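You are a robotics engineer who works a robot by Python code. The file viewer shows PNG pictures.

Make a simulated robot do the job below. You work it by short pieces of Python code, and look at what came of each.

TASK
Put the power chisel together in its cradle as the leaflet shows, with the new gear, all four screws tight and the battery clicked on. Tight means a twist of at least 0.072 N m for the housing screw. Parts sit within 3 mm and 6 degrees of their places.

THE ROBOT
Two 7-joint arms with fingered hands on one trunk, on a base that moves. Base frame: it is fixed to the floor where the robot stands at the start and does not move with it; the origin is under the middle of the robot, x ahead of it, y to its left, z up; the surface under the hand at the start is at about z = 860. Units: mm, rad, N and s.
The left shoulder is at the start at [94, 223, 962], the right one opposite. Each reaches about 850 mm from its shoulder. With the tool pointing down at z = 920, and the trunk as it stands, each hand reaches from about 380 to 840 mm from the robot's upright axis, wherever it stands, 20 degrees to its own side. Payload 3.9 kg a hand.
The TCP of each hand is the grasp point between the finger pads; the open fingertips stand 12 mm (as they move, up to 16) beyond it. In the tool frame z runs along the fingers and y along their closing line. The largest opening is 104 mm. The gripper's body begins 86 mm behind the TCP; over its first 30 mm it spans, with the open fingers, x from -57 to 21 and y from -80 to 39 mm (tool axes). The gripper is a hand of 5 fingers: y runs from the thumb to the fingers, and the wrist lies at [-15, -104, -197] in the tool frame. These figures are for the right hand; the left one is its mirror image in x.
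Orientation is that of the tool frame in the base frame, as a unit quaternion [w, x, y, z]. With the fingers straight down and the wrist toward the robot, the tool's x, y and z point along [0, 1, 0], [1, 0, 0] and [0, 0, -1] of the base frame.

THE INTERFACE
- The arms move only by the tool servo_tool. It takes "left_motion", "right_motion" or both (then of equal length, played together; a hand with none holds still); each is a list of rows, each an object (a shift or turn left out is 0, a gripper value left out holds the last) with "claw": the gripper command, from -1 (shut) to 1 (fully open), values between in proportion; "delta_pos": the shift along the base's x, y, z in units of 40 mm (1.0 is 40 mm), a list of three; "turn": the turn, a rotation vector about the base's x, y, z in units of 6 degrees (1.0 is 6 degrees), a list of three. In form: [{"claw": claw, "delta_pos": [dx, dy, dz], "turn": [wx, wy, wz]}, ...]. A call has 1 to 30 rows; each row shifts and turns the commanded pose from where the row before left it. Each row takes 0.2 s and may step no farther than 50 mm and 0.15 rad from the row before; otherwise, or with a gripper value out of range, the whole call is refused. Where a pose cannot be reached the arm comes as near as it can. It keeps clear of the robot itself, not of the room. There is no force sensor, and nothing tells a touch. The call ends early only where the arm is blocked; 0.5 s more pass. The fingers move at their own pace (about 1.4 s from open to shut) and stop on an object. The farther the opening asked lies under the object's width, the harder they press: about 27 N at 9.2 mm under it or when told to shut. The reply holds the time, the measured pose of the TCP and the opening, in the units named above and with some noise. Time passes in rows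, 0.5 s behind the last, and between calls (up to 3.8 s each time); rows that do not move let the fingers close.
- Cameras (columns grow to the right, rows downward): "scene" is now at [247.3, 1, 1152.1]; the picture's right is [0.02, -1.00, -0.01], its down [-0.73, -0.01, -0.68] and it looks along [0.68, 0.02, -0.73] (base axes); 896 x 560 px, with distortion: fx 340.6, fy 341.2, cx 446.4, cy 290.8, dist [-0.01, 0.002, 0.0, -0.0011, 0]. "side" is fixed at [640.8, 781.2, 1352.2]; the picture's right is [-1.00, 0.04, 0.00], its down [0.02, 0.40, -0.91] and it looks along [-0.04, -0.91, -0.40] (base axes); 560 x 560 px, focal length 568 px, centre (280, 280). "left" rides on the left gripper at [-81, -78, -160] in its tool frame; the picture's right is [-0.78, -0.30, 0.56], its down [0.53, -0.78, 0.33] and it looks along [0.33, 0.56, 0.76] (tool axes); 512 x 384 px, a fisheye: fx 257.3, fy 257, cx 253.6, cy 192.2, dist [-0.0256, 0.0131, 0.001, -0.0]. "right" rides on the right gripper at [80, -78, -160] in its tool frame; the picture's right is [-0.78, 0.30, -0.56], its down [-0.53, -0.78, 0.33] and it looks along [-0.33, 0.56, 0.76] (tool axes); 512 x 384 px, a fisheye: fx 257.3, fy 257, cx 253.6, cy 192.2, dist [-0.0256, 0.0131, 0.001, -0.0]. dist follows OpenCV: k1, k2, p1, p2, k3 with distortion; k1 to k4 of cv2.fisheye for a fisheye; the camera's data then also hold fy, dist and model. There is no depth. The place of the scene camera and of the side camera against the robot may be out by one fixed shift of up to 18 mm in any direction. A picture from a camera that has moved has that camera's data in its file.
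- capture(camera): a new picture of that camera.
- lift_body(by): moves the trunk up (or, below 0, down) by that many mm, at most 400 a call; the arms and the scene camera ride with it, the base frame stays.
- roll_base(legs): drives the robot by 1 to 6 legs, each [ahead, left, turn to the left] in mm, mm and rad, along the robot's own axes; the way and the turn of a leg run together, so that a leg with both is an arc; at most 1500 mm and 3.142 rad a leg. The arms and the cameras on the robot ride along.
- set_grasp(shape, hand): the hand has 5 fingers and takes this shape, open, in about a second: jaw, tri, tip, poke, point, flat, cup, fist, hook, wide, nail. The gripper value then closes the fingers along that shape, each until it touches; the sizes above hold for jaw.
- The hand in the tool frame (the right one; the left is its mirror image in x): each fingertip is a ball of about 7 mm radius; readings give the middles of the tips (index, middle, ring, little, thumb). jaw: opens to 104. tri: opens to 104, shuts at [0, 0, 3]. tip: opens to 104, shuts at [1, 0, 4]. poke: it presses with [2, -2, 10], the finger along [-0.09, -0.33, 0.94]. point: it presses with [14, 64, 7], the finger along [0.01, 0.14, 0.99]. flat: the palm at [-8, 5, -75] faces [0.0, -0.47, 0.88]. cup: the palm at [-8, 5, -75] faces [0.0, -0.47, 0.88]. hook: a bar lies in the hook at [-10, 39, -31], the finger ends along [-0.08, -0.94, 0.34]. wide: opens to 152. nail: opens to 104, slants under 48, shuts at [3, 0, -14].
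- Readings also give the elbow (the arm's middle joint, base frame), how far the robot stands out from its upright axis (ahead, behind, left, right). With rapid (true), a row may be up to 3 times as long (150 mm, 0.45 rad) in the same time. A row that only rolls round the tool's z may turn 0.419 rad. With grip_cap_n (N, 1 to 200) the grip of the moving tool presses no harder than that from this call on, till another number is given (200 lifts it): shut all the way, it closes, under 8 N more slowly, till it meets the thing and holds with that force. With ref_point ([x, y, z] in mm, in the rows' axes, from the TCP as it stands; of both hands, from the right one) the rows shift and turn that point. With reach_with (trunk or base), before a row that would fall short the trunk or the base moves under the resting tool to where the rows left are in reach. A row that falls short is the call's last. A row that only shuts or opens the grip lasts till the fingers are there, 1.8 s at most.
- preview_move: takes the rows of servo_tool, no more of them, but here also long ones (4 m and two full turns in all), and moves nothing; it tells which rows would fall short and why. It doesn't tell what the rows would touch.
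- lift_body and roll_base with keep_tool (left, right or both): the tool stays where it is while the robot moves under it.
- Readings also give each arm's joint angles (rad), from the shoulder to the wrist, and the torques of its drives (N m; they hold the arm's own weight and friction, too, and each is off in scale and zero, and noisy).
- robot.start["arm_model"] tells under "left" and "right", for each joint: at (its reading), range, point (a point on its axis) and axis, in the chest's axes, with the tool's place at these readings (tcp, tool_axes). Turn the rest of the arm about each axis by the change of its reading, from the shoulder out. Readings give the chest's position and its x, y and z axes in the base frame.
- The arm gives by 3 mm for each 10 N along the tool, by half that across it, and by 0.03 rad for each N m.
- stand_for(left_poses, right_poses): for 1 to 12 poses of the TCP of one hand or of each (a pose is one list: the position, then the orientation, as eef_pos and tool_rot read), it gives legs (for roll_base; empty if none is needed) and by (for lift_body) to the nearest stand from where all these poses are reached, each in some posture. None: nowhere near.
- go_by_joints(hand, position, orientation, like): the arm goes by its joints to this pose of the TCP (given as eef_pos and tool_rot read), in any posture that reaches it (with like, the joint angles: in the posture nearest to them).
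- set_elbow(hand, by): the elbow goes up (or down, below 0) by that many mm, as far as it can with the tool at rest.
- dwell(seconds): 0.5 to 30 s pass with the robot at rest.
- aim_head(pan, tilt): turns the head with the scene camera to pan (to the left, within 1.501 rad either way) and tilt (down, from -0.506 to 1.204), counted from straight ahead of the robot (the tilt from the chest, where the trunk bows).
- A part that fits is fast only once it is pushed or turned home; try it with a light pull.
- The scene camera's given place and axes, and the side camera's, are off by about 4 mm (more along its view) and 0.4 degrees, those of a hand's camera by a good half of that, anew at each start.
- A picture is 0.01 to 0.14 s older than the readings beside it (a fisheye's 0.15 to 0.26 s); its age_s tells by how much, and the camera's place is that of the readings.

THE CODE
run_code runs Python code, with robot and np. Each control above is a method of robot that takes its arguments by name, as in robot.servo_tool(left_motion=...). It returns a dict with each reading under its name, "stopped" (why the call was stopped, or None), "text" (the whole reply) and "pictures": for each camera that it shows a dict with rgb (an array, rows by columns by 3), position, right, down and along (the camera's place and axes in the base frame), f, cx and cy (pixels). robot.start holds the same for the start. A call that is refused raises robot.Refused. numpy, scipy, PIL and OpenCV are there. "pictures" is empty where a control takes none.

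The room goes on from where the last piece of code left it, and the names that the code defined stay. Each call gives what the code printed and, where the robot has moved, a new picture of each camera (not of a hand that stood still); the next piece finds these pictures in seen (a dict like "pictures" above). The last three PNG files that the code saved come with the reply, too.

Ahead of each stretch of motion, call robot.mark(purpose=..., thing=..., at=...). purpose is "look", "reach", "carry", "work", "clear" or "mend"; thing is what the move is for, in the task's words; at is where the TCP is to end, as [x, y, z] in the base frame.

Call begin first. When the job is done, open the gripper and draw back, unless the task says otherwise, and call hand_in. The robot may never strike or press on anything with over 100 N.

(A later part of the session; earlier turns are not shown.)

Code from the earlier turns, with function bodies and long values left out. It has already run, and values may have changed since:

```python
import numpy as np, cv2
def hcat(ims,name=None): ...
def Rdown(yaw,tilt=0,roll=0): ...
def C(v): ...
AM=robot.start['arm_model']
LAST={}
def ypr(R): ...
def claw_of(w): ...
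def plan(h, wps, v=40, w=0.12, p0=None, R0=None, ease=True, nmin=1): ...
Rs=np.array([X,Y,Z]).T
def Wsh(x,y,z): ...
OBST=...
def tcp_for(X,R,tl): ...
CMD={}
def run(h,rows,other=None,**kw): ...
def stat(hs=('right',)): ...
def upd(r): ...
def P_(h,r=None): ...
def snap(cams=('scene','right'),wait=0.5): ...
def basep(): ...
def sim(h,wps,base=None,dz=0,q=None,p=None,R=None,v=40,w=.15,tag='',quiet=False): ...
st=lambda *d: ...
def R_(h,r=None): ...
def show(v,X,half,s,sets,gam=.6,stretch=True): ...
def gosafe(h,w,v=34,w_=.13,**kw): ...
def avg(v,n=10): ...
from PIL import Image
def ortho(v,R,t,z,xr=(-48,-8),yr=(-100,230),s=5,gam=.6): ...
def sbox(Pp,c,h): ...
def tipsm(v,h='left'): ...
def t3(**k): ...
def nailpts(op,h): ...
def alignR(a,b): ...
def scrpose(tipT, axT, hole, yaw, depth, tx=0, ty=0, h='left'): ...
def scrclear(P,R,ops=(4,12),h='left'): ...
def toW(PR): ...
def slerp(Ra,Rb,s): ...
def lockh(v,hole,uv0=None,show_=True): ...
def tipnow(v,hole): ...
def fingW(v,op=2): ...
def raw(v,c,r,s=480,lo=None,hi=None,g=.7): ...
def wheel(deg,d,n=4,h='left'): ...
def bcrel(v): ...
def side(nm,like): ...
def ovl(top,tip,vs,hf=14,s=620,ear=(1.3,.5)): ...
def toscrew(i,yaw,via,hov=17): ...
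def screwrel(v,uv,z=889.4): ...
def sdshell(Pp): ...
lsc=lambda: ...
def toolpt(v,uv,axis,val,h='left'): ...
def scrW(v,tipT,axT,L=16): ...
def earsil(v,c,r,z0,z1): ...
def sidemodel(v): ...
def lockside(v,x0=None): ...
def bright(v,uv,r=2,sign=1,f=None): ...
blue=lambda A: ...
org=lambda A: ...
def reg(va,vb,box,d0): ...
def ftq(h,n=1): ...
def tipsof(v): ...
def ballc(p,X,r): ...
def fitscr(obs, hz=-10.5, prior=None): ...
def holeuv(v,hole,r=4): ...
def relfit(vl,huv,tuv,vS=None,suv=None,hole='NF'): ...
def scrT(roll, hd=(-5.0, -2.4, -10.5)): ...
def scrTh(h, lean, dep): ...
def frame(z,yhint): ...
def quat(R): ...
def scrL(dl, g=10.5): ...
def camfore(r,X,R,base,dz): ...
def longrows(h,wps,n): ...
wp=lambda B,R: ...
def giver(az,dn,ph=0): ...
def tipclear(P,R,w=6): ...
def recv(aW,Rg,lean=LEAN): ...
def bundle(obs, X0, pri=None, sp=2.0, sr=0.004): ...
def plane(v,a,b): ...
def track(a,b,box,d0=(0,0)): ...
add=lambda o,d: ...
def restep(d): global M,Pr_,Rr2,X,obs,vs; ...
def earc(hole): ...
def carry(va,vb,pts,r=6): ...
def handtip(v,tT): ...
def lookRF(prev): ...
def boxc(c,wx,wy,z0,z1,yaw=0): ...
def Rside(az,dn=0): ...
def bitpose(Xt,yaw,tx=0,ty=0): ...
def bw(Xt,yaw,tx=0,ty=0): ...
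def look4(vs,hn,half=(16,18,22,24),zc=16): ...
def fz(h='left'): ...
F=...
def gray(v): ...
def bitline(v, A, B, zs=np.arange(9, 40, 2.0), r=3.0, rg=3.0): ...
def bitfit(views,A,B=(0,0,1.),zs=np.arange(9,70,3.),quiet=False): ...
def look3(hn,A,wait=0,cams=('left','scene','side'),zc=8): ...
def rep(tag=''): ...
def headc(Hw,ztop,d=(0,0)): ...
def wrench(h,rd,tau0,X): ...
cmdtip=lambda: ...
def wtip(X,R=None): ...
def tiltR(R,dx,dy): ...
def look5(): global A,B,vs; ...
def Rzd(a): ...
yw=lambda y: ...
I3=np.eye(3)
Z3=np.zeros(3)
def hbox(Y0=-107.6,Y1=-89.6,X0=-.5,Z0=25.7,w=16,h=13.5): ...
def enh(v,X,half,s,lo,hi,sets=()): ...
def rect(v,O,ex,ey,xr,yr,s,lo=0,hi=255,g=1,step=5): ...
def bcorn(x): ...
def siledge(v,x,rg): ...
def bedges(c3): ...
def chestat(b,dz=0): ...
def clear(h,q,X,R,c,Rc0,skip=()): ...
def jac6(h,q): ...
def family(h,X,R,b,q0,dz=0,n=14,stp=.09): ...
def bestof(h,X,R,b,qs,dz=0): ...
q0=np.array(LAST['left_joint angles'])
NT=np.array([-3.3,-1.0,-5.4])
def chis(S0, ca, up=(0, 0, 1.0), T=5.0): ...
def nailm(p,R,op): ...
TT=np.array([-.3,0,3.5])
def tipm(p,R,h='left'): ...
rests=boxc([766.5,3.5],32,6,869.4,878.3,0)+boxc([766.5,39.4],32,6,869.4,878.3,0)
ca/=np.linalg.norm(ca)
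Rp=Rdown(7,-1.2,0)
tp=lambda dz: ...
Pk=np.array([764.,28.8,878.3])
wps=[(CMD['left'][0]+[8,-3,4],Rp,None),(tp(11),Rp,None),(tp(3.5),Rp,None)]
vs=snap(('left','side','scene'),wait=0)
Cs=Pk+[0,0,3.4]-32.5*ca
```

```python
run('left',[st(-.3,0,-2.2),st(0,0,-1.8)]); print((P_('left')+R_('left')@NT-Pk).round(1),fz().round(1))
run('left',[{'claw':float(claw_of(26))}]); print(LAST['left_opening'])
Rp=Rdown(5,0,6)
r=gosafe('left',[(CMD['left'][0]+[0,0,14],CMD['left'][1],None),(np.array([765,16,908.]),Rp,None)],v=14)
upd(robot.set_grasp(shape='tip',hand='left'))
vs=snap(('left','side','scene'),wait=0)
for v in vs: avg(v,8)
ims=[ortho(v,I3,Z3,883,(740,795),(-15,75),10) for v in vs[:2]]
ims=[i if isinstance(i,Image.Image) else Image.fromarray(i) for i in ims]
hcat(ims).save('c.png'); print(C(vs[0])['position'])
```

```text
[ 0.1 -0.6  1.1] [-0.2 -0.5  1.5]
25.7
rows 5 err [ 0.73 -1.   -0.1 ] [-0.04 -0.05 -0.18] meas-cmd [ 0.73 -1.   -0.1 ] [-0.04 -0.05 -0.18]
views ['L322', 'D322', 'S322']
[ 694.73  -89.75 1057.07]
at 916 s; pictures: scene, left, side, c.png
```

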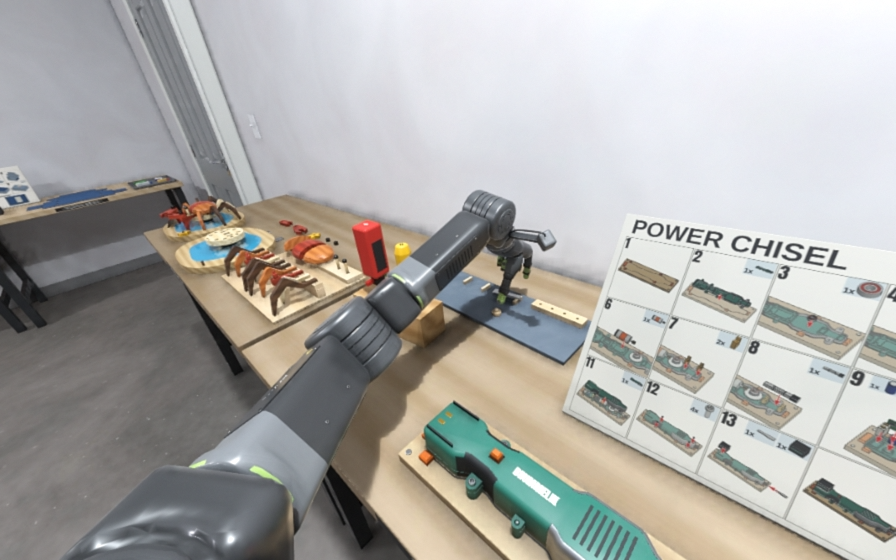

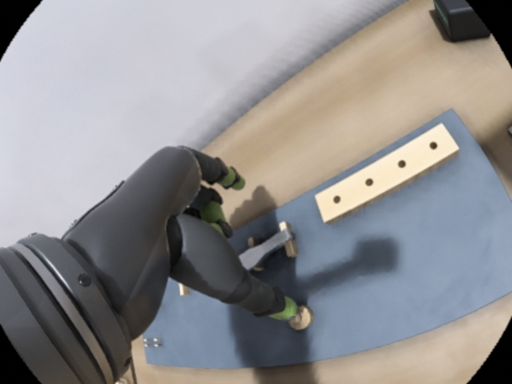

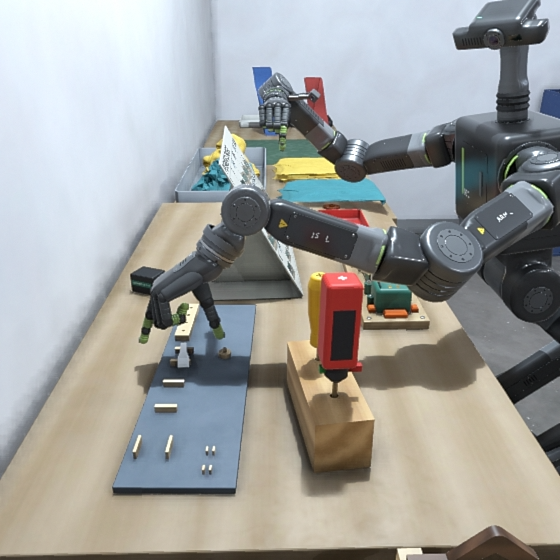

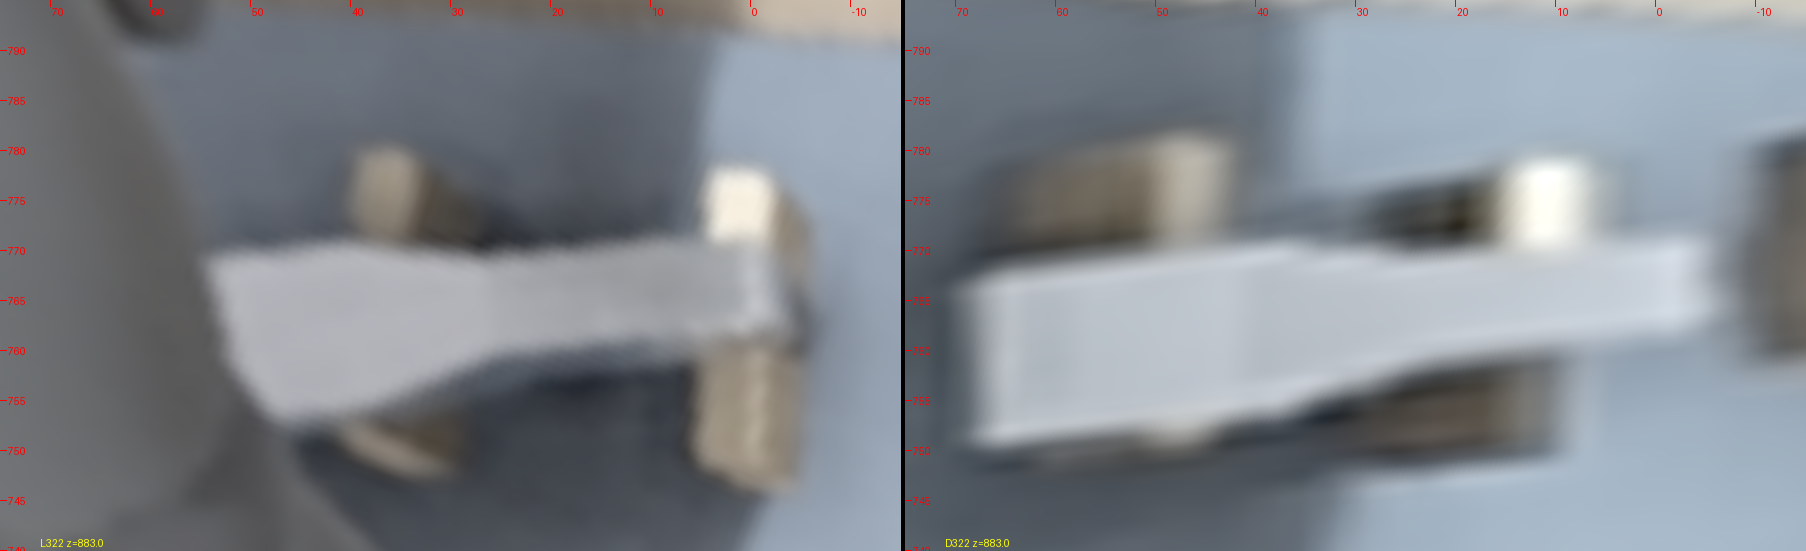

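```python
ca=np.array([-6.9,68,0]); ca/=np.linalg.norm(ca); Cs=np.array([766.4,-2.5,881.3]); Pk=Cs+24*ca; Hw=Pk.copy()
Rp=Rdown(5.8,-.8,10); tp=lambda dz: tcp_for(Pk+[0,0,dz],Rp,TT)
robot.mark(purpose='reach',thing='chisel',at=[float(x) for x in tp(0).round(0)])
r=upd(robot.servo_tool(left_motion=[{'claw':float(claw_of(22))}],grip_cap_n=10))
r=gosafe('left',[(tp(10),Rp,None),(tp(1.0),Rp,None)],v=10); stat(['left']); TL0=np.array(LAST['left_joint torques'])
vs=snap(('left','side','scene'),wait=0.5)
for v in vs: avg(v,6)
tb=tipm(P_('left'),R_('left')); print([(t-Pk).round(1) for t in tb])
hcat([show(v,Pk+[0,0,0],34,620,[((255,0,0),chis(Cs,ca,T=6)),((0,0,255),[ballc(C(v),t,7.3) for t in tb])],gam=.8) for v in vs]).save('c.png')
```

```text
rows 3 err [ 0.14 -1.71  1.27] [-0.03 -0.09  0.17] meas-cmd [ 0.14 -1.71  1.27] [-0.03 -0.09  0.17]
left t 919.3 [764.1   19.36 887.06] ypr [ 5.83 -0.87  9.96] open 20.5 q [ 1.36  0.71 -0.81  1.    0.76 -1.23  0.17] m-c [ 0.14 -1.71  1.27]
views ['L323', 'D323', 'S323']
[array([19.1,  1.2,  0.3]), array([-17.8,  -2.3,   2. ])]
at 920 s; pictures: scene, left, side, c.png
```

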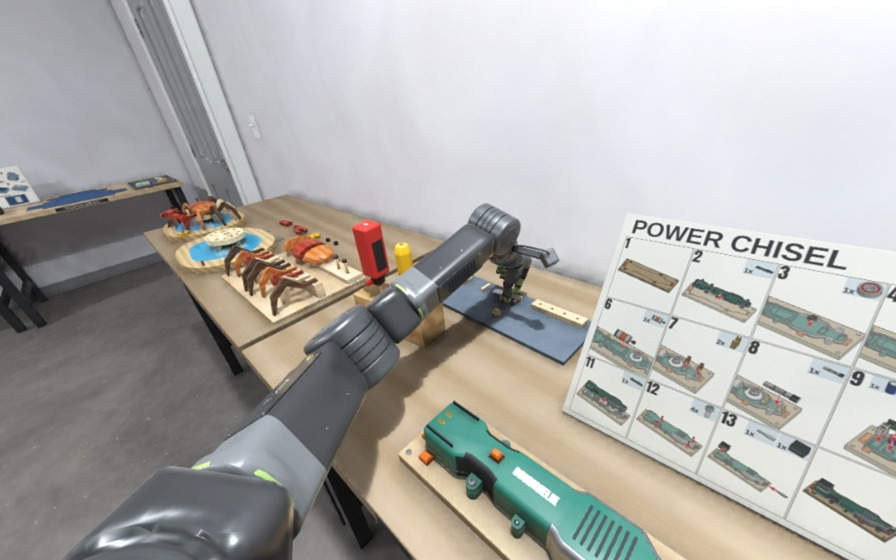

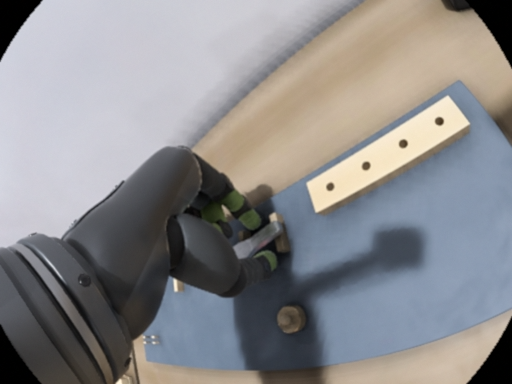

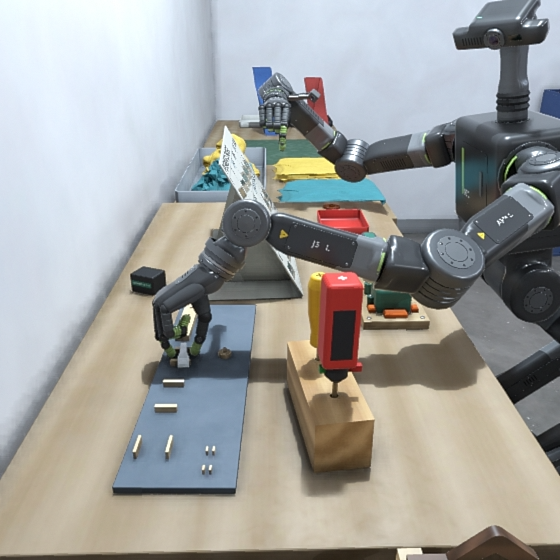

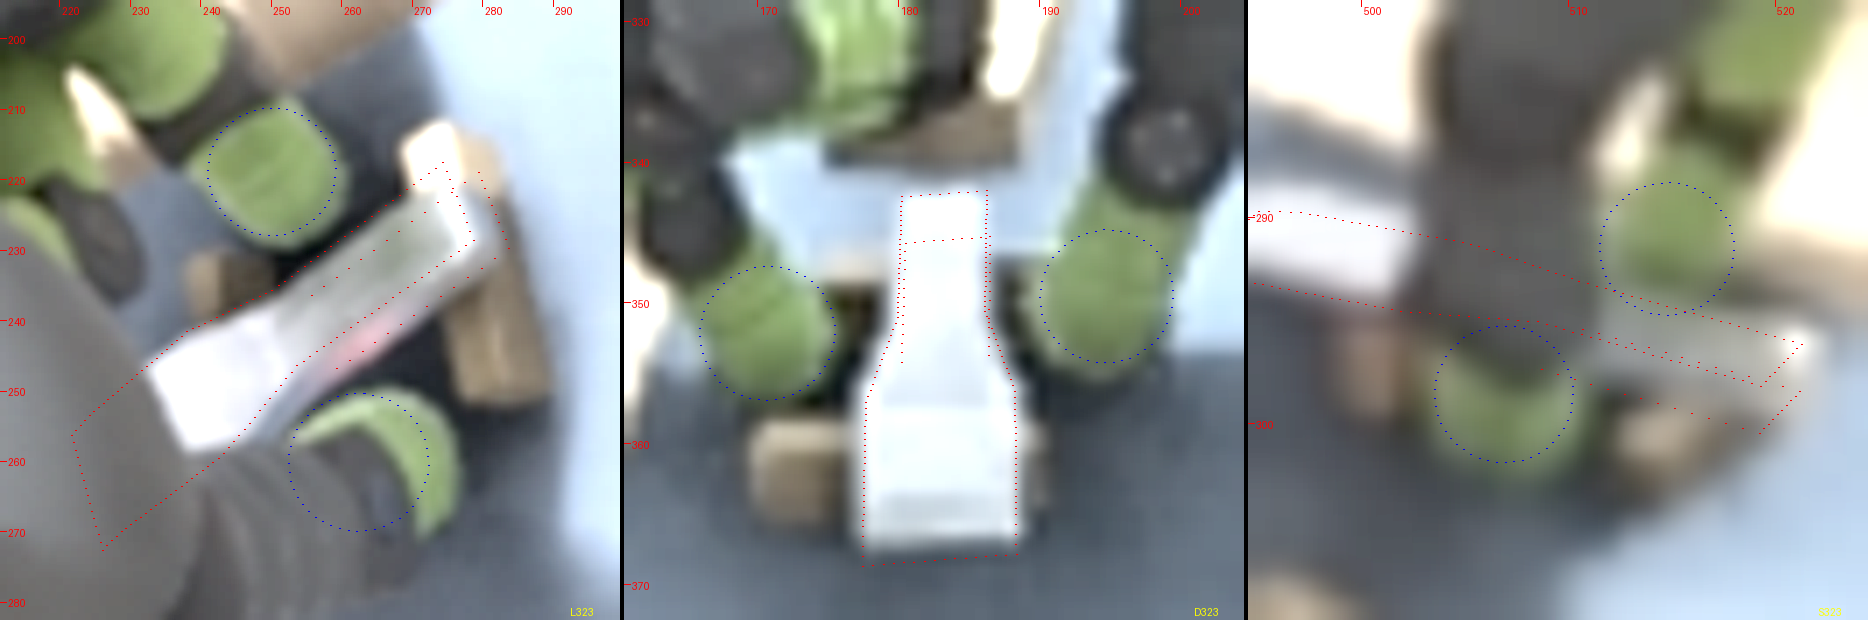

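```python
r=upd(robot.servo_tool(left_motion=[{'claw':-1.0}],grip_cap_n=10)); print(LAST['left_opening'],fz().round(1),LAST['left_fingertips'][0],LAST['left_fingertips'][4])
upd(robot.dwell(seconds=0.5)); print(LAST['left_opening'],LAST['left_fingertips'][0],LAST['left_fingertips'][4])
if LAST['left_opening']>4.5:
    robot.mark(purpose='carry',thing='chisel',at=[400,-460,908])
    run('left',[st(0,0,3),st(0,0,6),st(0,0,8)]); stat(['left']); print(LAST['left_fingertips'][0],LAST['left_fingertips'][4])
vs=snap(('left','side','scene'),wait=0.5); print(LAST['left_opening'])
for v in vs: avg(v,6)
hcat([show(v,Pk+[0,5,15],44,620,[((255,0,0),chis(Cs+[0,0,15.5],ca,T=6))],gam=.8) for v in vs]).save('c.png')
```

```text
7.3 [ 0.4  0.1 -0. ] [-0.4, 7.7, 3.9] [0.6, -11.0, 2.0]
7.6 [-0.4, 7.7, 3.9] [0.6, -11.0, 2.0]
left t 922.9 [764.42  20.27 903.83] ypr [ 5.94 -0.88  9.83] open 7.6 q [ 1.38  0.7  -0.8   1.    0.76 -1.26  0.16] m-c [ 0.46 -0.79  1.03]
[-1.8, 8.2, 3.2] [0.6, -11.0, 2.0]
views ['L324', 'D324', 'S324']
7.6
at 923 s; pictures: scene, left, side, c.png
```

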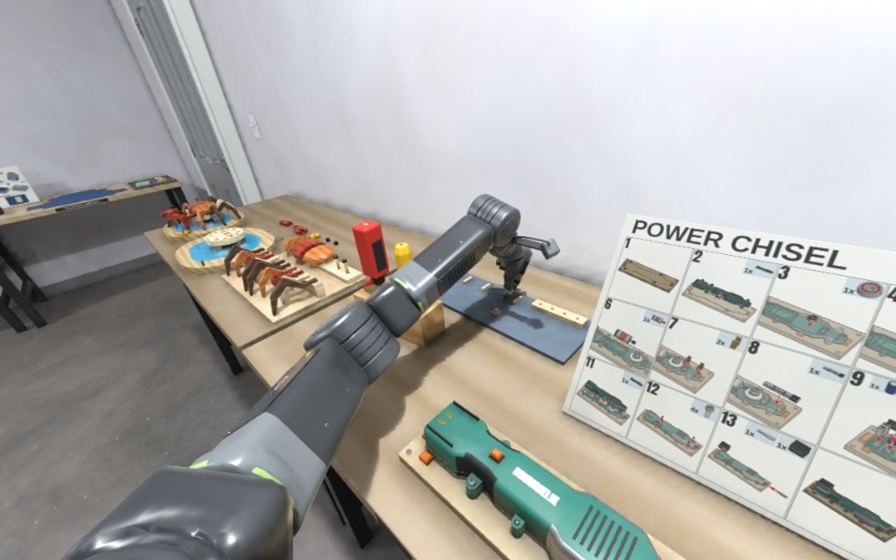

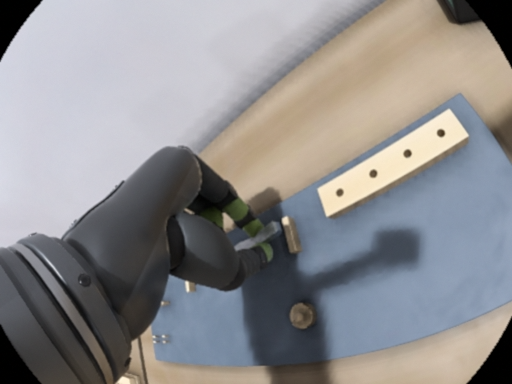

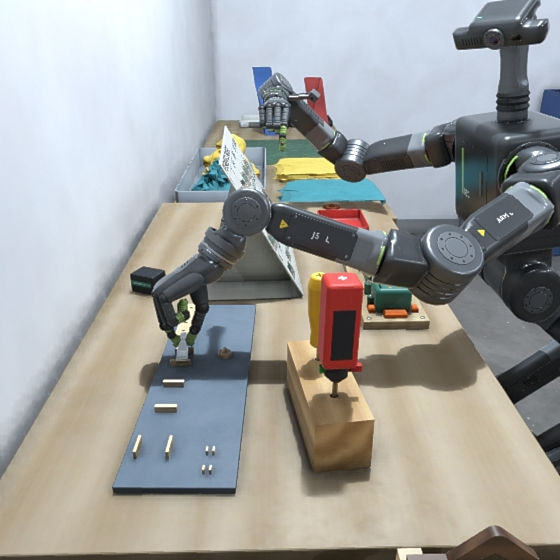

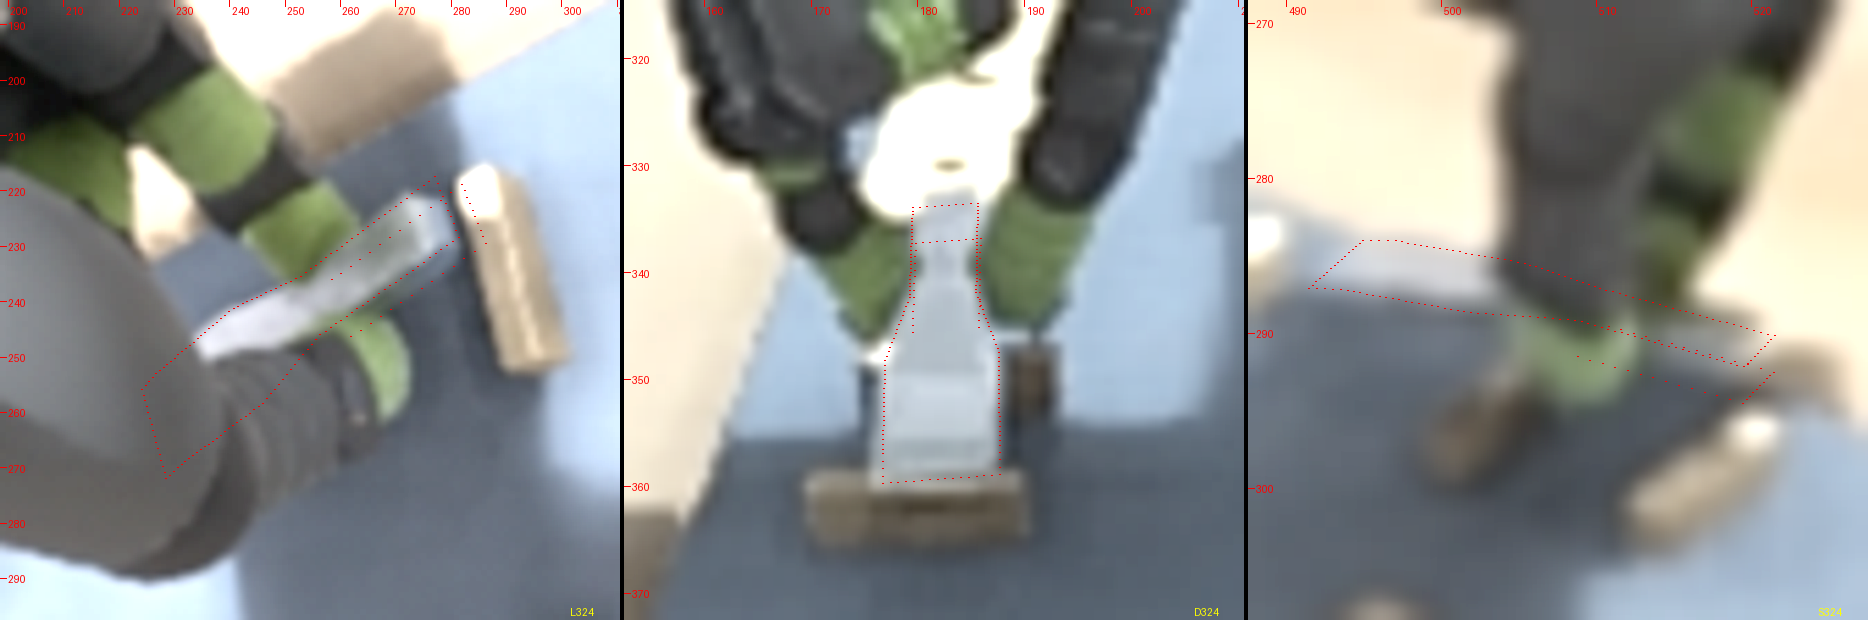

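```python
r=upd(robot.servo_tool(left_motion=[{'claw':-1.0}],grip_cap_n=16)); print(LAST['left_opening'],LAST['left_fingertips'][0],LAST['left_fingertips'][4])
Ri=Rdown(-181,-.8,12); Xs=Wsh(-.5,-107.6,25.7); ey=Rs[:,1].copy(); print(Xs,ey)
Xh_=tcp_for(Xs-ey*(23+14)+[0,0,14],Ri,TT)
wps=[(np.array([750,8,965.]),Rdown(0,-.8,10),None),(np.array([640,-75,1000.]),Rdown(-40,-.8,10),None),(np.array([520,-175,1000.]),Rdown(-85,-.8,10),None),(np.array([440,-330,995.]),Rdown(-135,-.8,11),None),(np.array([402,-455,965.]),Rdown(-175,-.8,12),None),(Xh_,Ri,None)]
sim('left',wps)
wr=[(np.array([500,-512,962.]),Rdown(88,-35,0),None)]; sim('right',wr)
rl=plan('left',wps,34,.135,p0=CMD['left'][0],R0=CMD['left'][1]); print(len(rl))
rr=plan('right',wr,20,.13,p0=CMD['right'][0],R0=CMD['right'][1]); print(len(rr)); rr=rr+[st(0,0,0)]*(len(rl)-len(rr))
print(robot.preview_move(left_motion=rl[:30],right_motion=rr[:30])['text'][:400])
vs=snap(('left',),wait=0); avg(vs[0],4)
hcat([show(v,P_('left')+R_('left')@TT,30,500,[],gam=.8) for v in ('L324',vs[0])]).save('c.png')
```

```text
6.8 [-1.3, 7.2, 2.2] [0.6, -11.0, 2.0]
[ 399.9  -427.05  903.7 ] [0.02 1.   0.  ]
 rows 24 ikerr 0.000 margin (0.03, 6, 23) {'leafL': (49, 'tips', 8), 'tool': (-18, 'upper', 23)} q [ 1.31  0.07 -0.98  1.62  1.91 -1.98 -1.55] elbow [ 424. -188.  968.]
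 rows 5 ikerr 0.000 margin (0.49, 6, 0) {} q [ 0.82  0.69 -0.38  1.9   1.93 -1.27 -0.74] elbow [ 292. -844.  897.]
28
10
every row is in reach
left fingertips at the last pose, as now bent (base frame): [[392.0, -464.0, 917.0], [402.0, -461.0, 979.0], [405.0, -475.0, 990.0], [406.0, -486.0, 997.0], [410.0, -465.0, 918.0]]
right fingertips at the last pose, as now bent (base frame): [[500.0, -500.0, 965.0], [508.0, -543.0, 998.0], [524.0, -551.0, 1002.0], [535.0, -556.0, 1007.0], [500.0, -523.0, 950.0]]
views ['L325']
at 924 s; pictures: scene, side, c.png
```

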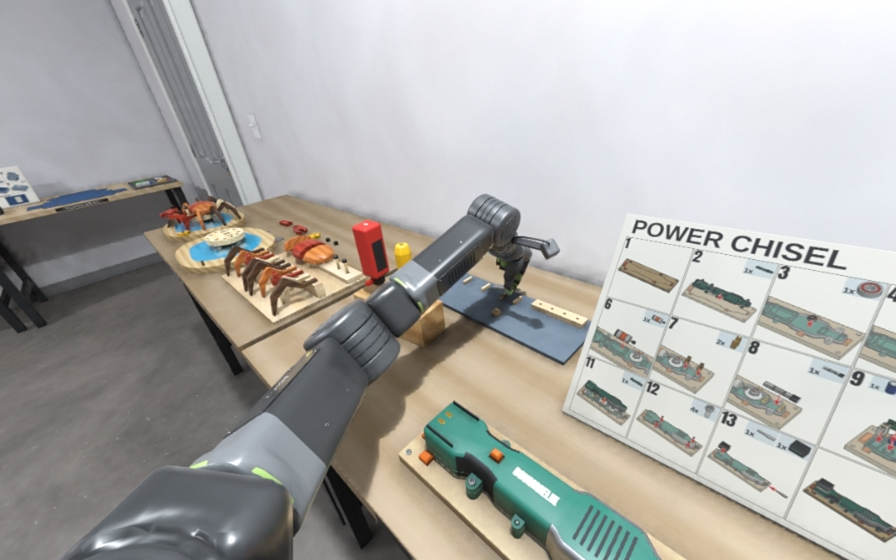

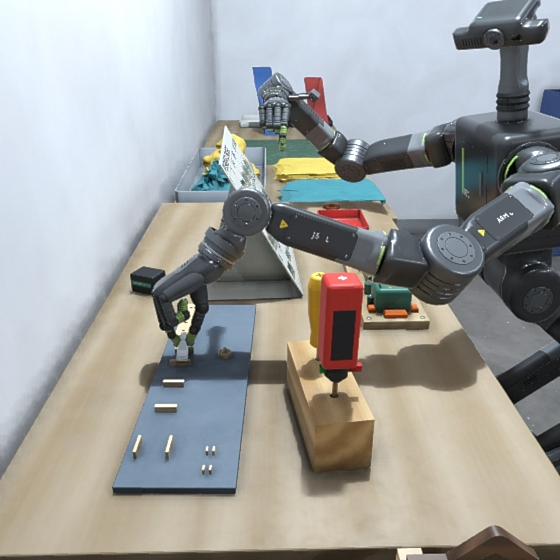

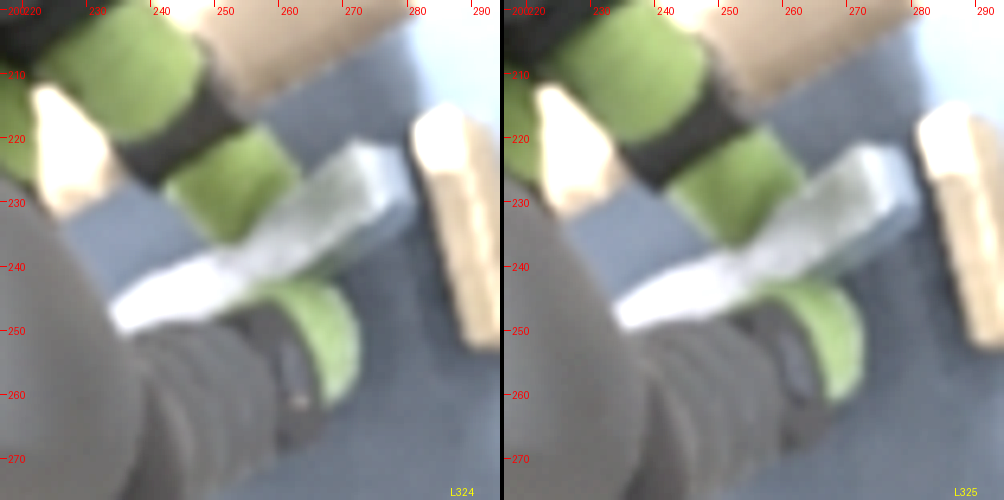

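```python
import inspect
stat()
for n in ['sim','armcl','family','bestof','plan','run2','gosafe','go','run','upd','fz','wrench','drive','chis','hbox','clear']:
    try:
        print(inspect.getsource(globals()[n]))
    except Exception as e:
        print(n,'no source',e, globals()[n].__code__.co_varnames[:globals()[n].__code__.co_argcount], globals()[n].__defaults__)
print([ (np.round(w[0],1), np.round(ypr(w[1]),1)) for w in wps])
print(LAST.keys())
```

```text
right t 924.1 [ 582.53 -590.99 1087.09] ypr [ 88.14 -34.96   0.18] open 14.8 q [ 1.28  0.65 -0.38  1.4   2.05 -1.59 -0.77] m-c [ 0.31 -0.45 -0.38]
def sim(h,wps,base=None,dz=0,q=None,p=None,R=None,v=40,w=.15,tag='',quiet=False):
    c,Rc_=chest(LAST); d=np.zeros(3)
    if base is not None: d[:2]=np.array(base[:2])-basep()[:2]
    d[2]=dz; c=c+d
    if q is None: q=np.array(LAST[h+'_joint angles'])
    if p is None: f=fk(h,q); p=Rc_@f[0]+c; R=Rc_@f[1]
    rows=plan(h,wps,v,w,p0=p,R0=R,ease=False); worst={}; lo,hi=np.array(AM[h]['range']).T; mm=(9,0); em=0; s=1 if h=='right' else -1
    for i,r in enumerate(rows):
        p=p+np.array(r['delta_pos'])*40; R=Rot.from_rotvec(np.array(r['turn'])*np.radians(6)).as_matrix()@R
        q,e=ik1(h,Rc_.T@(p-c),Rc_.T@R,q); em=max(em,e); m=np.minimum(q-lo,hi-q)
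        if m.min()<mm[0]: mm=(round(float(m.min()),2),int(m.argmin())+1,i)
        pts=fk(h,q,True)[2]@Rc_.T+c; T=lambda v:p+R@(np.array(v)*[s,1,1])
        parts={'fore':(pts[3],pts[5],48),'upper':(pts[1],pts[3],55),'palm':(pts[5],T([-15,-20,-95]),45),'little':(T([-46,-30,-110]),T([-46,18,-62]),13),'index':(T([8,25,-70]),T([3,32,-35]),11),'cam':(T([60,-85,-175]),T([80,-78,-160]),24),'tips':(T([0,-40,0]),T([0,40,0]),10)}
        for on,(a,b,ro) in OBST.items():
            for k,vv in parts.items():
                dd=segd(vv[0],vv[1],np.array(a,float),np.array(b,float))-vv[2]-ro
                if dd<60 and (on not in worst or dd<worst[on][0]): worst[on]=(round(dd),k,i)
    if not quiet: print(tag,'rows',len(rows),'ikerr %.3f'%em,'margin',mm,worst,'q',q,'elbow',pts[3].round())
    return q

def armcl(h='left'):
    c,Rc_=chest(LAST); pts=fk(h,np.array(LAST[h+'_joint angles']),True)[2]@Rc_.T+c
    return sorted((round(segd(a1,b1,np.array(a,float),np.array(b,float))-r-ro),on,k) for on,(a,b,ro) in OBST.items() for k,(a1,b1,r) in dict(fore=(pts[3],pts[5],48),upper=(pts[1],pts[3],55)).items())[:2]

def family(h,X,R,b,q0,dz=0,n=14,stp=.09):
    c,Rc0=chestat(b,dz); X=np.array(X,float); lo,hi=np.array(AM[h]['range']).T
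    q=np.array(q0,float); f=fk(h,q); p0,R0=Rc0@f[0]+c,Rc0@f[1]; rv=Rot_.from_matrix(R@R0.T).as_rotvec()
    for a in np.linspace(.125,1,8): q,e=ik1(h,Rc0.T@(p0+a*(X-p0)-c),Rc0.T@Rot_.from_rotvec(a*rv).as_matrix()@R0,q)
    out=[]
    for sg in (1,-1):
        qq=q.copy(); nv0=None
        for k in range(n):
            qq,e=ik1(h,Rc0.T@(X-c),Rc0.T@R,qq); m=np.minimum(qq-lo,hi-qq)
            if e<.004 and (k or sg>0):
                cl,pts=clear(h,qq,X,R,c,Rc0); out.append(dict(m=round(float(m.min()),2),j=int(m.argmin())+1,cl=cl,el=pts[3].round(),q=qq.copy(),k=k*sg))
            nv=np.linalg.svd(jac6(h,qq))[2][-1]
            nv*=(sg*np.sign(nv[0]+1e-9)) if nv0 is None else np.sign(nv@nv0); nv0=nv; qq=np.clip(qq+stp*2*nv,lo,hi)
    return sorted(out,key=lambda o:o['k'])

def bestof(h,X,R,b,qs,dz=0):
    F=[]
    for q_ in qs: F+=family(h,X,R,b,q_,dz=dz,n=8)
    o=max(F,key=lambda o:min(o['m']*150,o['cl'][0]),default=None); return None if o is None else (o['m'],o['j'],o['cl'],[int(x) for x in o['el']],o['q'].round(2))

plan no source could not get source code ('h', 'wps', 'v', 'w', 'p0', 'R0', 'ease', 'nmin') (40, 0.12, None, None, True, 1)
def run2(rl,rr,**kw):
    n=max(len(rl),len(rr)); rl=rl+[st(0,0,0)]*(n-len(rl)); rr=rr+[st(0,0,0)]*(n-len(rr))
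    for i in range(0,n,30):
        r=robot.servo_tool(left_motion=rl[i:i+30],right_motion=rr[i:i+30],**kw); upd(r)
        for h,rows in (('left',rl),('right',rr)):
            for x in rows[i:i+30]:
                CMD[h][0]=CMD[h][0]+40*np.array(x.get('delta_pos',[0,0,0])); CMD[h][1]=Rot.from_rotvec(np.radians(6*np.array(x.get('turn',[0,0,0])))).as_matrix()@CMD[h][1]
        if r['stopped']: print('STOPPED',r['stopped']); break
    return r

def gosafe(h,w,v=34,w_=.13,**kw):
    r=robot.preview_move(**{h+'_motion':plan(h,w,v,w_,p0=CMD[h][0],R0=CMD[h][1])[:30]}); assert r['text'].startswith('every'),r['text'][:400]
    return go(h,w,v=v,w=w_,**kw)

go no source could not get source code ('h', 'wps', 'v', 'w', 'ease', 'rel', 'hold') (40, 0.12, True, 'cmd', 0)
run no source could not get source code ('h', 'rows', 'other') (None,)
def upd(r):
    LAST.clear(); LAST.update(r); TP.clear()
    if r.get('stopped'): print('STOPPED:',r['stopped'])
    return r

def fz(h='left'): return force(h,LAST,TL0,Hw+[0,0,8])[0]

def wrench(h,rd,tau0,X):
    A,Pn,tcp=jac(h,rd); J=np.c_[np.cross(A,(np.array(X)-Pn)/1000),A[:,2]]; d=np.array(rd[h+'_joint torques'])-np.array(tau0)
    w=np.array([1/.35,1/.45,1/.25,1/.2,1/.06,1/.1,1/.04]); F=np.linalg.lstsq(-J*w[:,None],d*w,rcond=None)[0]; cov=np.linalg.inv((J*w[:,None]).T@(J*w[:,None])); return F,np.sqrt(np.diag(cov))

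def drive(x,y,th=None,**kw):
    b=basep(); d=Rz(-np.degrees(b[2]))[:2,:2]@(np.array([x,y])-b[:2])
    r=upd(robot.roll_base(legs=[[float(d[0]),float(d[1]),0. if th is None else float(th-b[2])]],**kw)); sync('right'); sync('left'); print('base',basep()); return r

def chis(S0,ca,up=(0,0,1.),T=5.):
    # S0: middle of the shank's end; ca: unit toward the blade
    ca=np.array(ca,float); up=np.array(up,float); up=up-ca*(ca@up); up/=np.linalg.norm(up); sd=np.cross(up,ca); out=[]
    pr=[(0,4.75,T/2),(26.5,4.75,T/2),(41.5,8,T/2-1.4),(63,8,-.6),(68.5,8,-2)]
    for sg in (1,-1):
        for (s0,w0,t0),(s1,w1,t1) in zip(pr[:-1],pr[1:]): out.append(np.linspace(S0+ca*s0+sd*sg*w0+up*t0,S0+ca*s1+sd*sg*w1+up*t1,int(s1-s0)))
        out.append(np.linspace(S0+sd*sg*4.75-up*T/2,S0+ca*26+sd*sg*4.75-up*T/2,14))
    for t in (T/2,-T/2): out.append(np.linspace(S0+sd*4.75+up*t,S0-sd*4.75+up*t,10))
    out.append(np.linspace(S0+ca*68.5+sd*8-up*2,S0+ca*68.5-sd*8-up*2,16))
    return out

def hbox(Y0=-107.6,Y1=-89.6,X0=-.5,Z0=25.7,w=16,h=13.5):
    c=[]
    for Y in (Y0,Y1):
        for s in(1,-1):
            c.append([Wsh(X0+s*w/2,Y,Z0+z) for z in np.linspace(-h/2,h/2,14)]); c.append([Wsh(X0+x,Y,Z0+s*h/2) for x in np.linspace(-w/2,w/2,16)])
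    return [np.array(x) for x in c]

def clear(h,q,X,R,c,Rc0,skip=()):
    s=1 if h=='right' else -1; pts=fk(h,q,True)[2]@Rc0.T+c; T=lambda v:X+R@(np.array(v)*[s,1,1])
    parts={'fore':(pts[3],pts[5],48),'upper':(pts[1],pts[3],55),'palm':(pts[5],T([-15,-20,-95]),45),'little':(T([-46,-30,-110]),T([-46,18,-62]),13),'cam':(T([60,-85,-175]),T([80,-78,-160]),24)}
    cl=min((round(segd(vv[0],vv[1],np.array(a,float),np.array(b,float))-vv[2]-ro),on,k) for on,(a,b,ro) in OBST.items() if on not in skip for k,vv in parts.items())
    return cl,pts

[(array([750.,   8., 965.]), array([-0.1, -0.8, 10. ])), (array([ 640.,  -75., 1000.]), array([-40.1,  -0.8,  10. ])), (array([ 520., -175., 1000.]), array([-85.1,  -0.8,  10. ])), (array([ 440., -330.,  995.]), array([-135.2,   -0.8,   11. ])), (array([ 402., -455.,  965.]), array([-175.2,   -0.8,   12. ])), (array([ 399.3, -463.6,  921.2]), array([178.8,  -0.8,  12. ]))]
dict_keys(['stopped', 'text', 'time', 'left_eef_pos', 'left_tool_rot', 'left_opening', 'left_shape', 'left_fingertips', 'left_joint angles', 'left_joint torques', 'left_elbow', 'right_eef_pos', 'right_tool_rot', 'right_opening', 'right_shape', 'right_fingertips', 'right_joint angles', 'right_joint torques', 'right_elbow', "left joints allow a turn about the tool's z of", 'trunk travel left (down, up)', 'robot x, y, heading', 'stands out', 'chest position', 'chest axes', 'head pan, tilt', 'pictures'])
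at 924 s; pictures: none, as the robot has not moved
```

```python
stat('left'); print(LAST['left_elbow'], LAST['right_elbow'], basep(), LAST['left_opening'])
for k,v in OBST.items(): print(k,np.round(v[0]),np.round(v[1]),v[2])
q0=np.array(LAST['left_joint angles'])
F=family('left',CMD['left'][0],CMD['left'][1],basep(),q0)
for o in F: print(o['k'],o['m'],o['j'],o['cl'],o['el'],o['q'].round(2))
print(np.array(AM['left']['range']).round(2))
```

```text
Traceback (most recent call last):
  File "code635", line 1, in <module>
    stat('left'); print(LAST['left_elbow'], LAST['right_elbow'], basep(), LAST['left_opening'])
    ~~~~^^^^^^^^
  File "code63", line 24, in P_
    def P_(h,r=None): return np.array(r[h+'_eef_pos'],float) if r else _tp(h)[0].copy()
                                                                       ~~~^^^
  File "code63", line 22, in _tp
    if h not in TP: TP[h]=cam2tcp(robot.capture(camera=h)['pictures'][h],h)
                                  ~~~~~~~~~~~~~^^^^^^^^^^
Refused: no such camera
at 924 s; pictures: none, as the robot has not moved
```

```python
from PIL import Image
r=robot.capture(camera='side'); r2=robot.capture(camera='left'); r3=robot.capture(camera='scene')
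Image.fromarray(r['pictures']['side']['rgb']).resize((1120,1120),Image.LANCZOS).save('/tmp/a.png')
Image.fromarray(r2['pictures']['left']['rgb']).resize((1024,768),Image.LANCZOS).save('/tmp/b.png')
Image.fromarray(r3['pictures']['scene']['rgb']).resize((1344,840),Image.LANCZOS).save('/tmp/c.png')
```

```text
at 924 s; pictures: a.png, b.png, c.png
```

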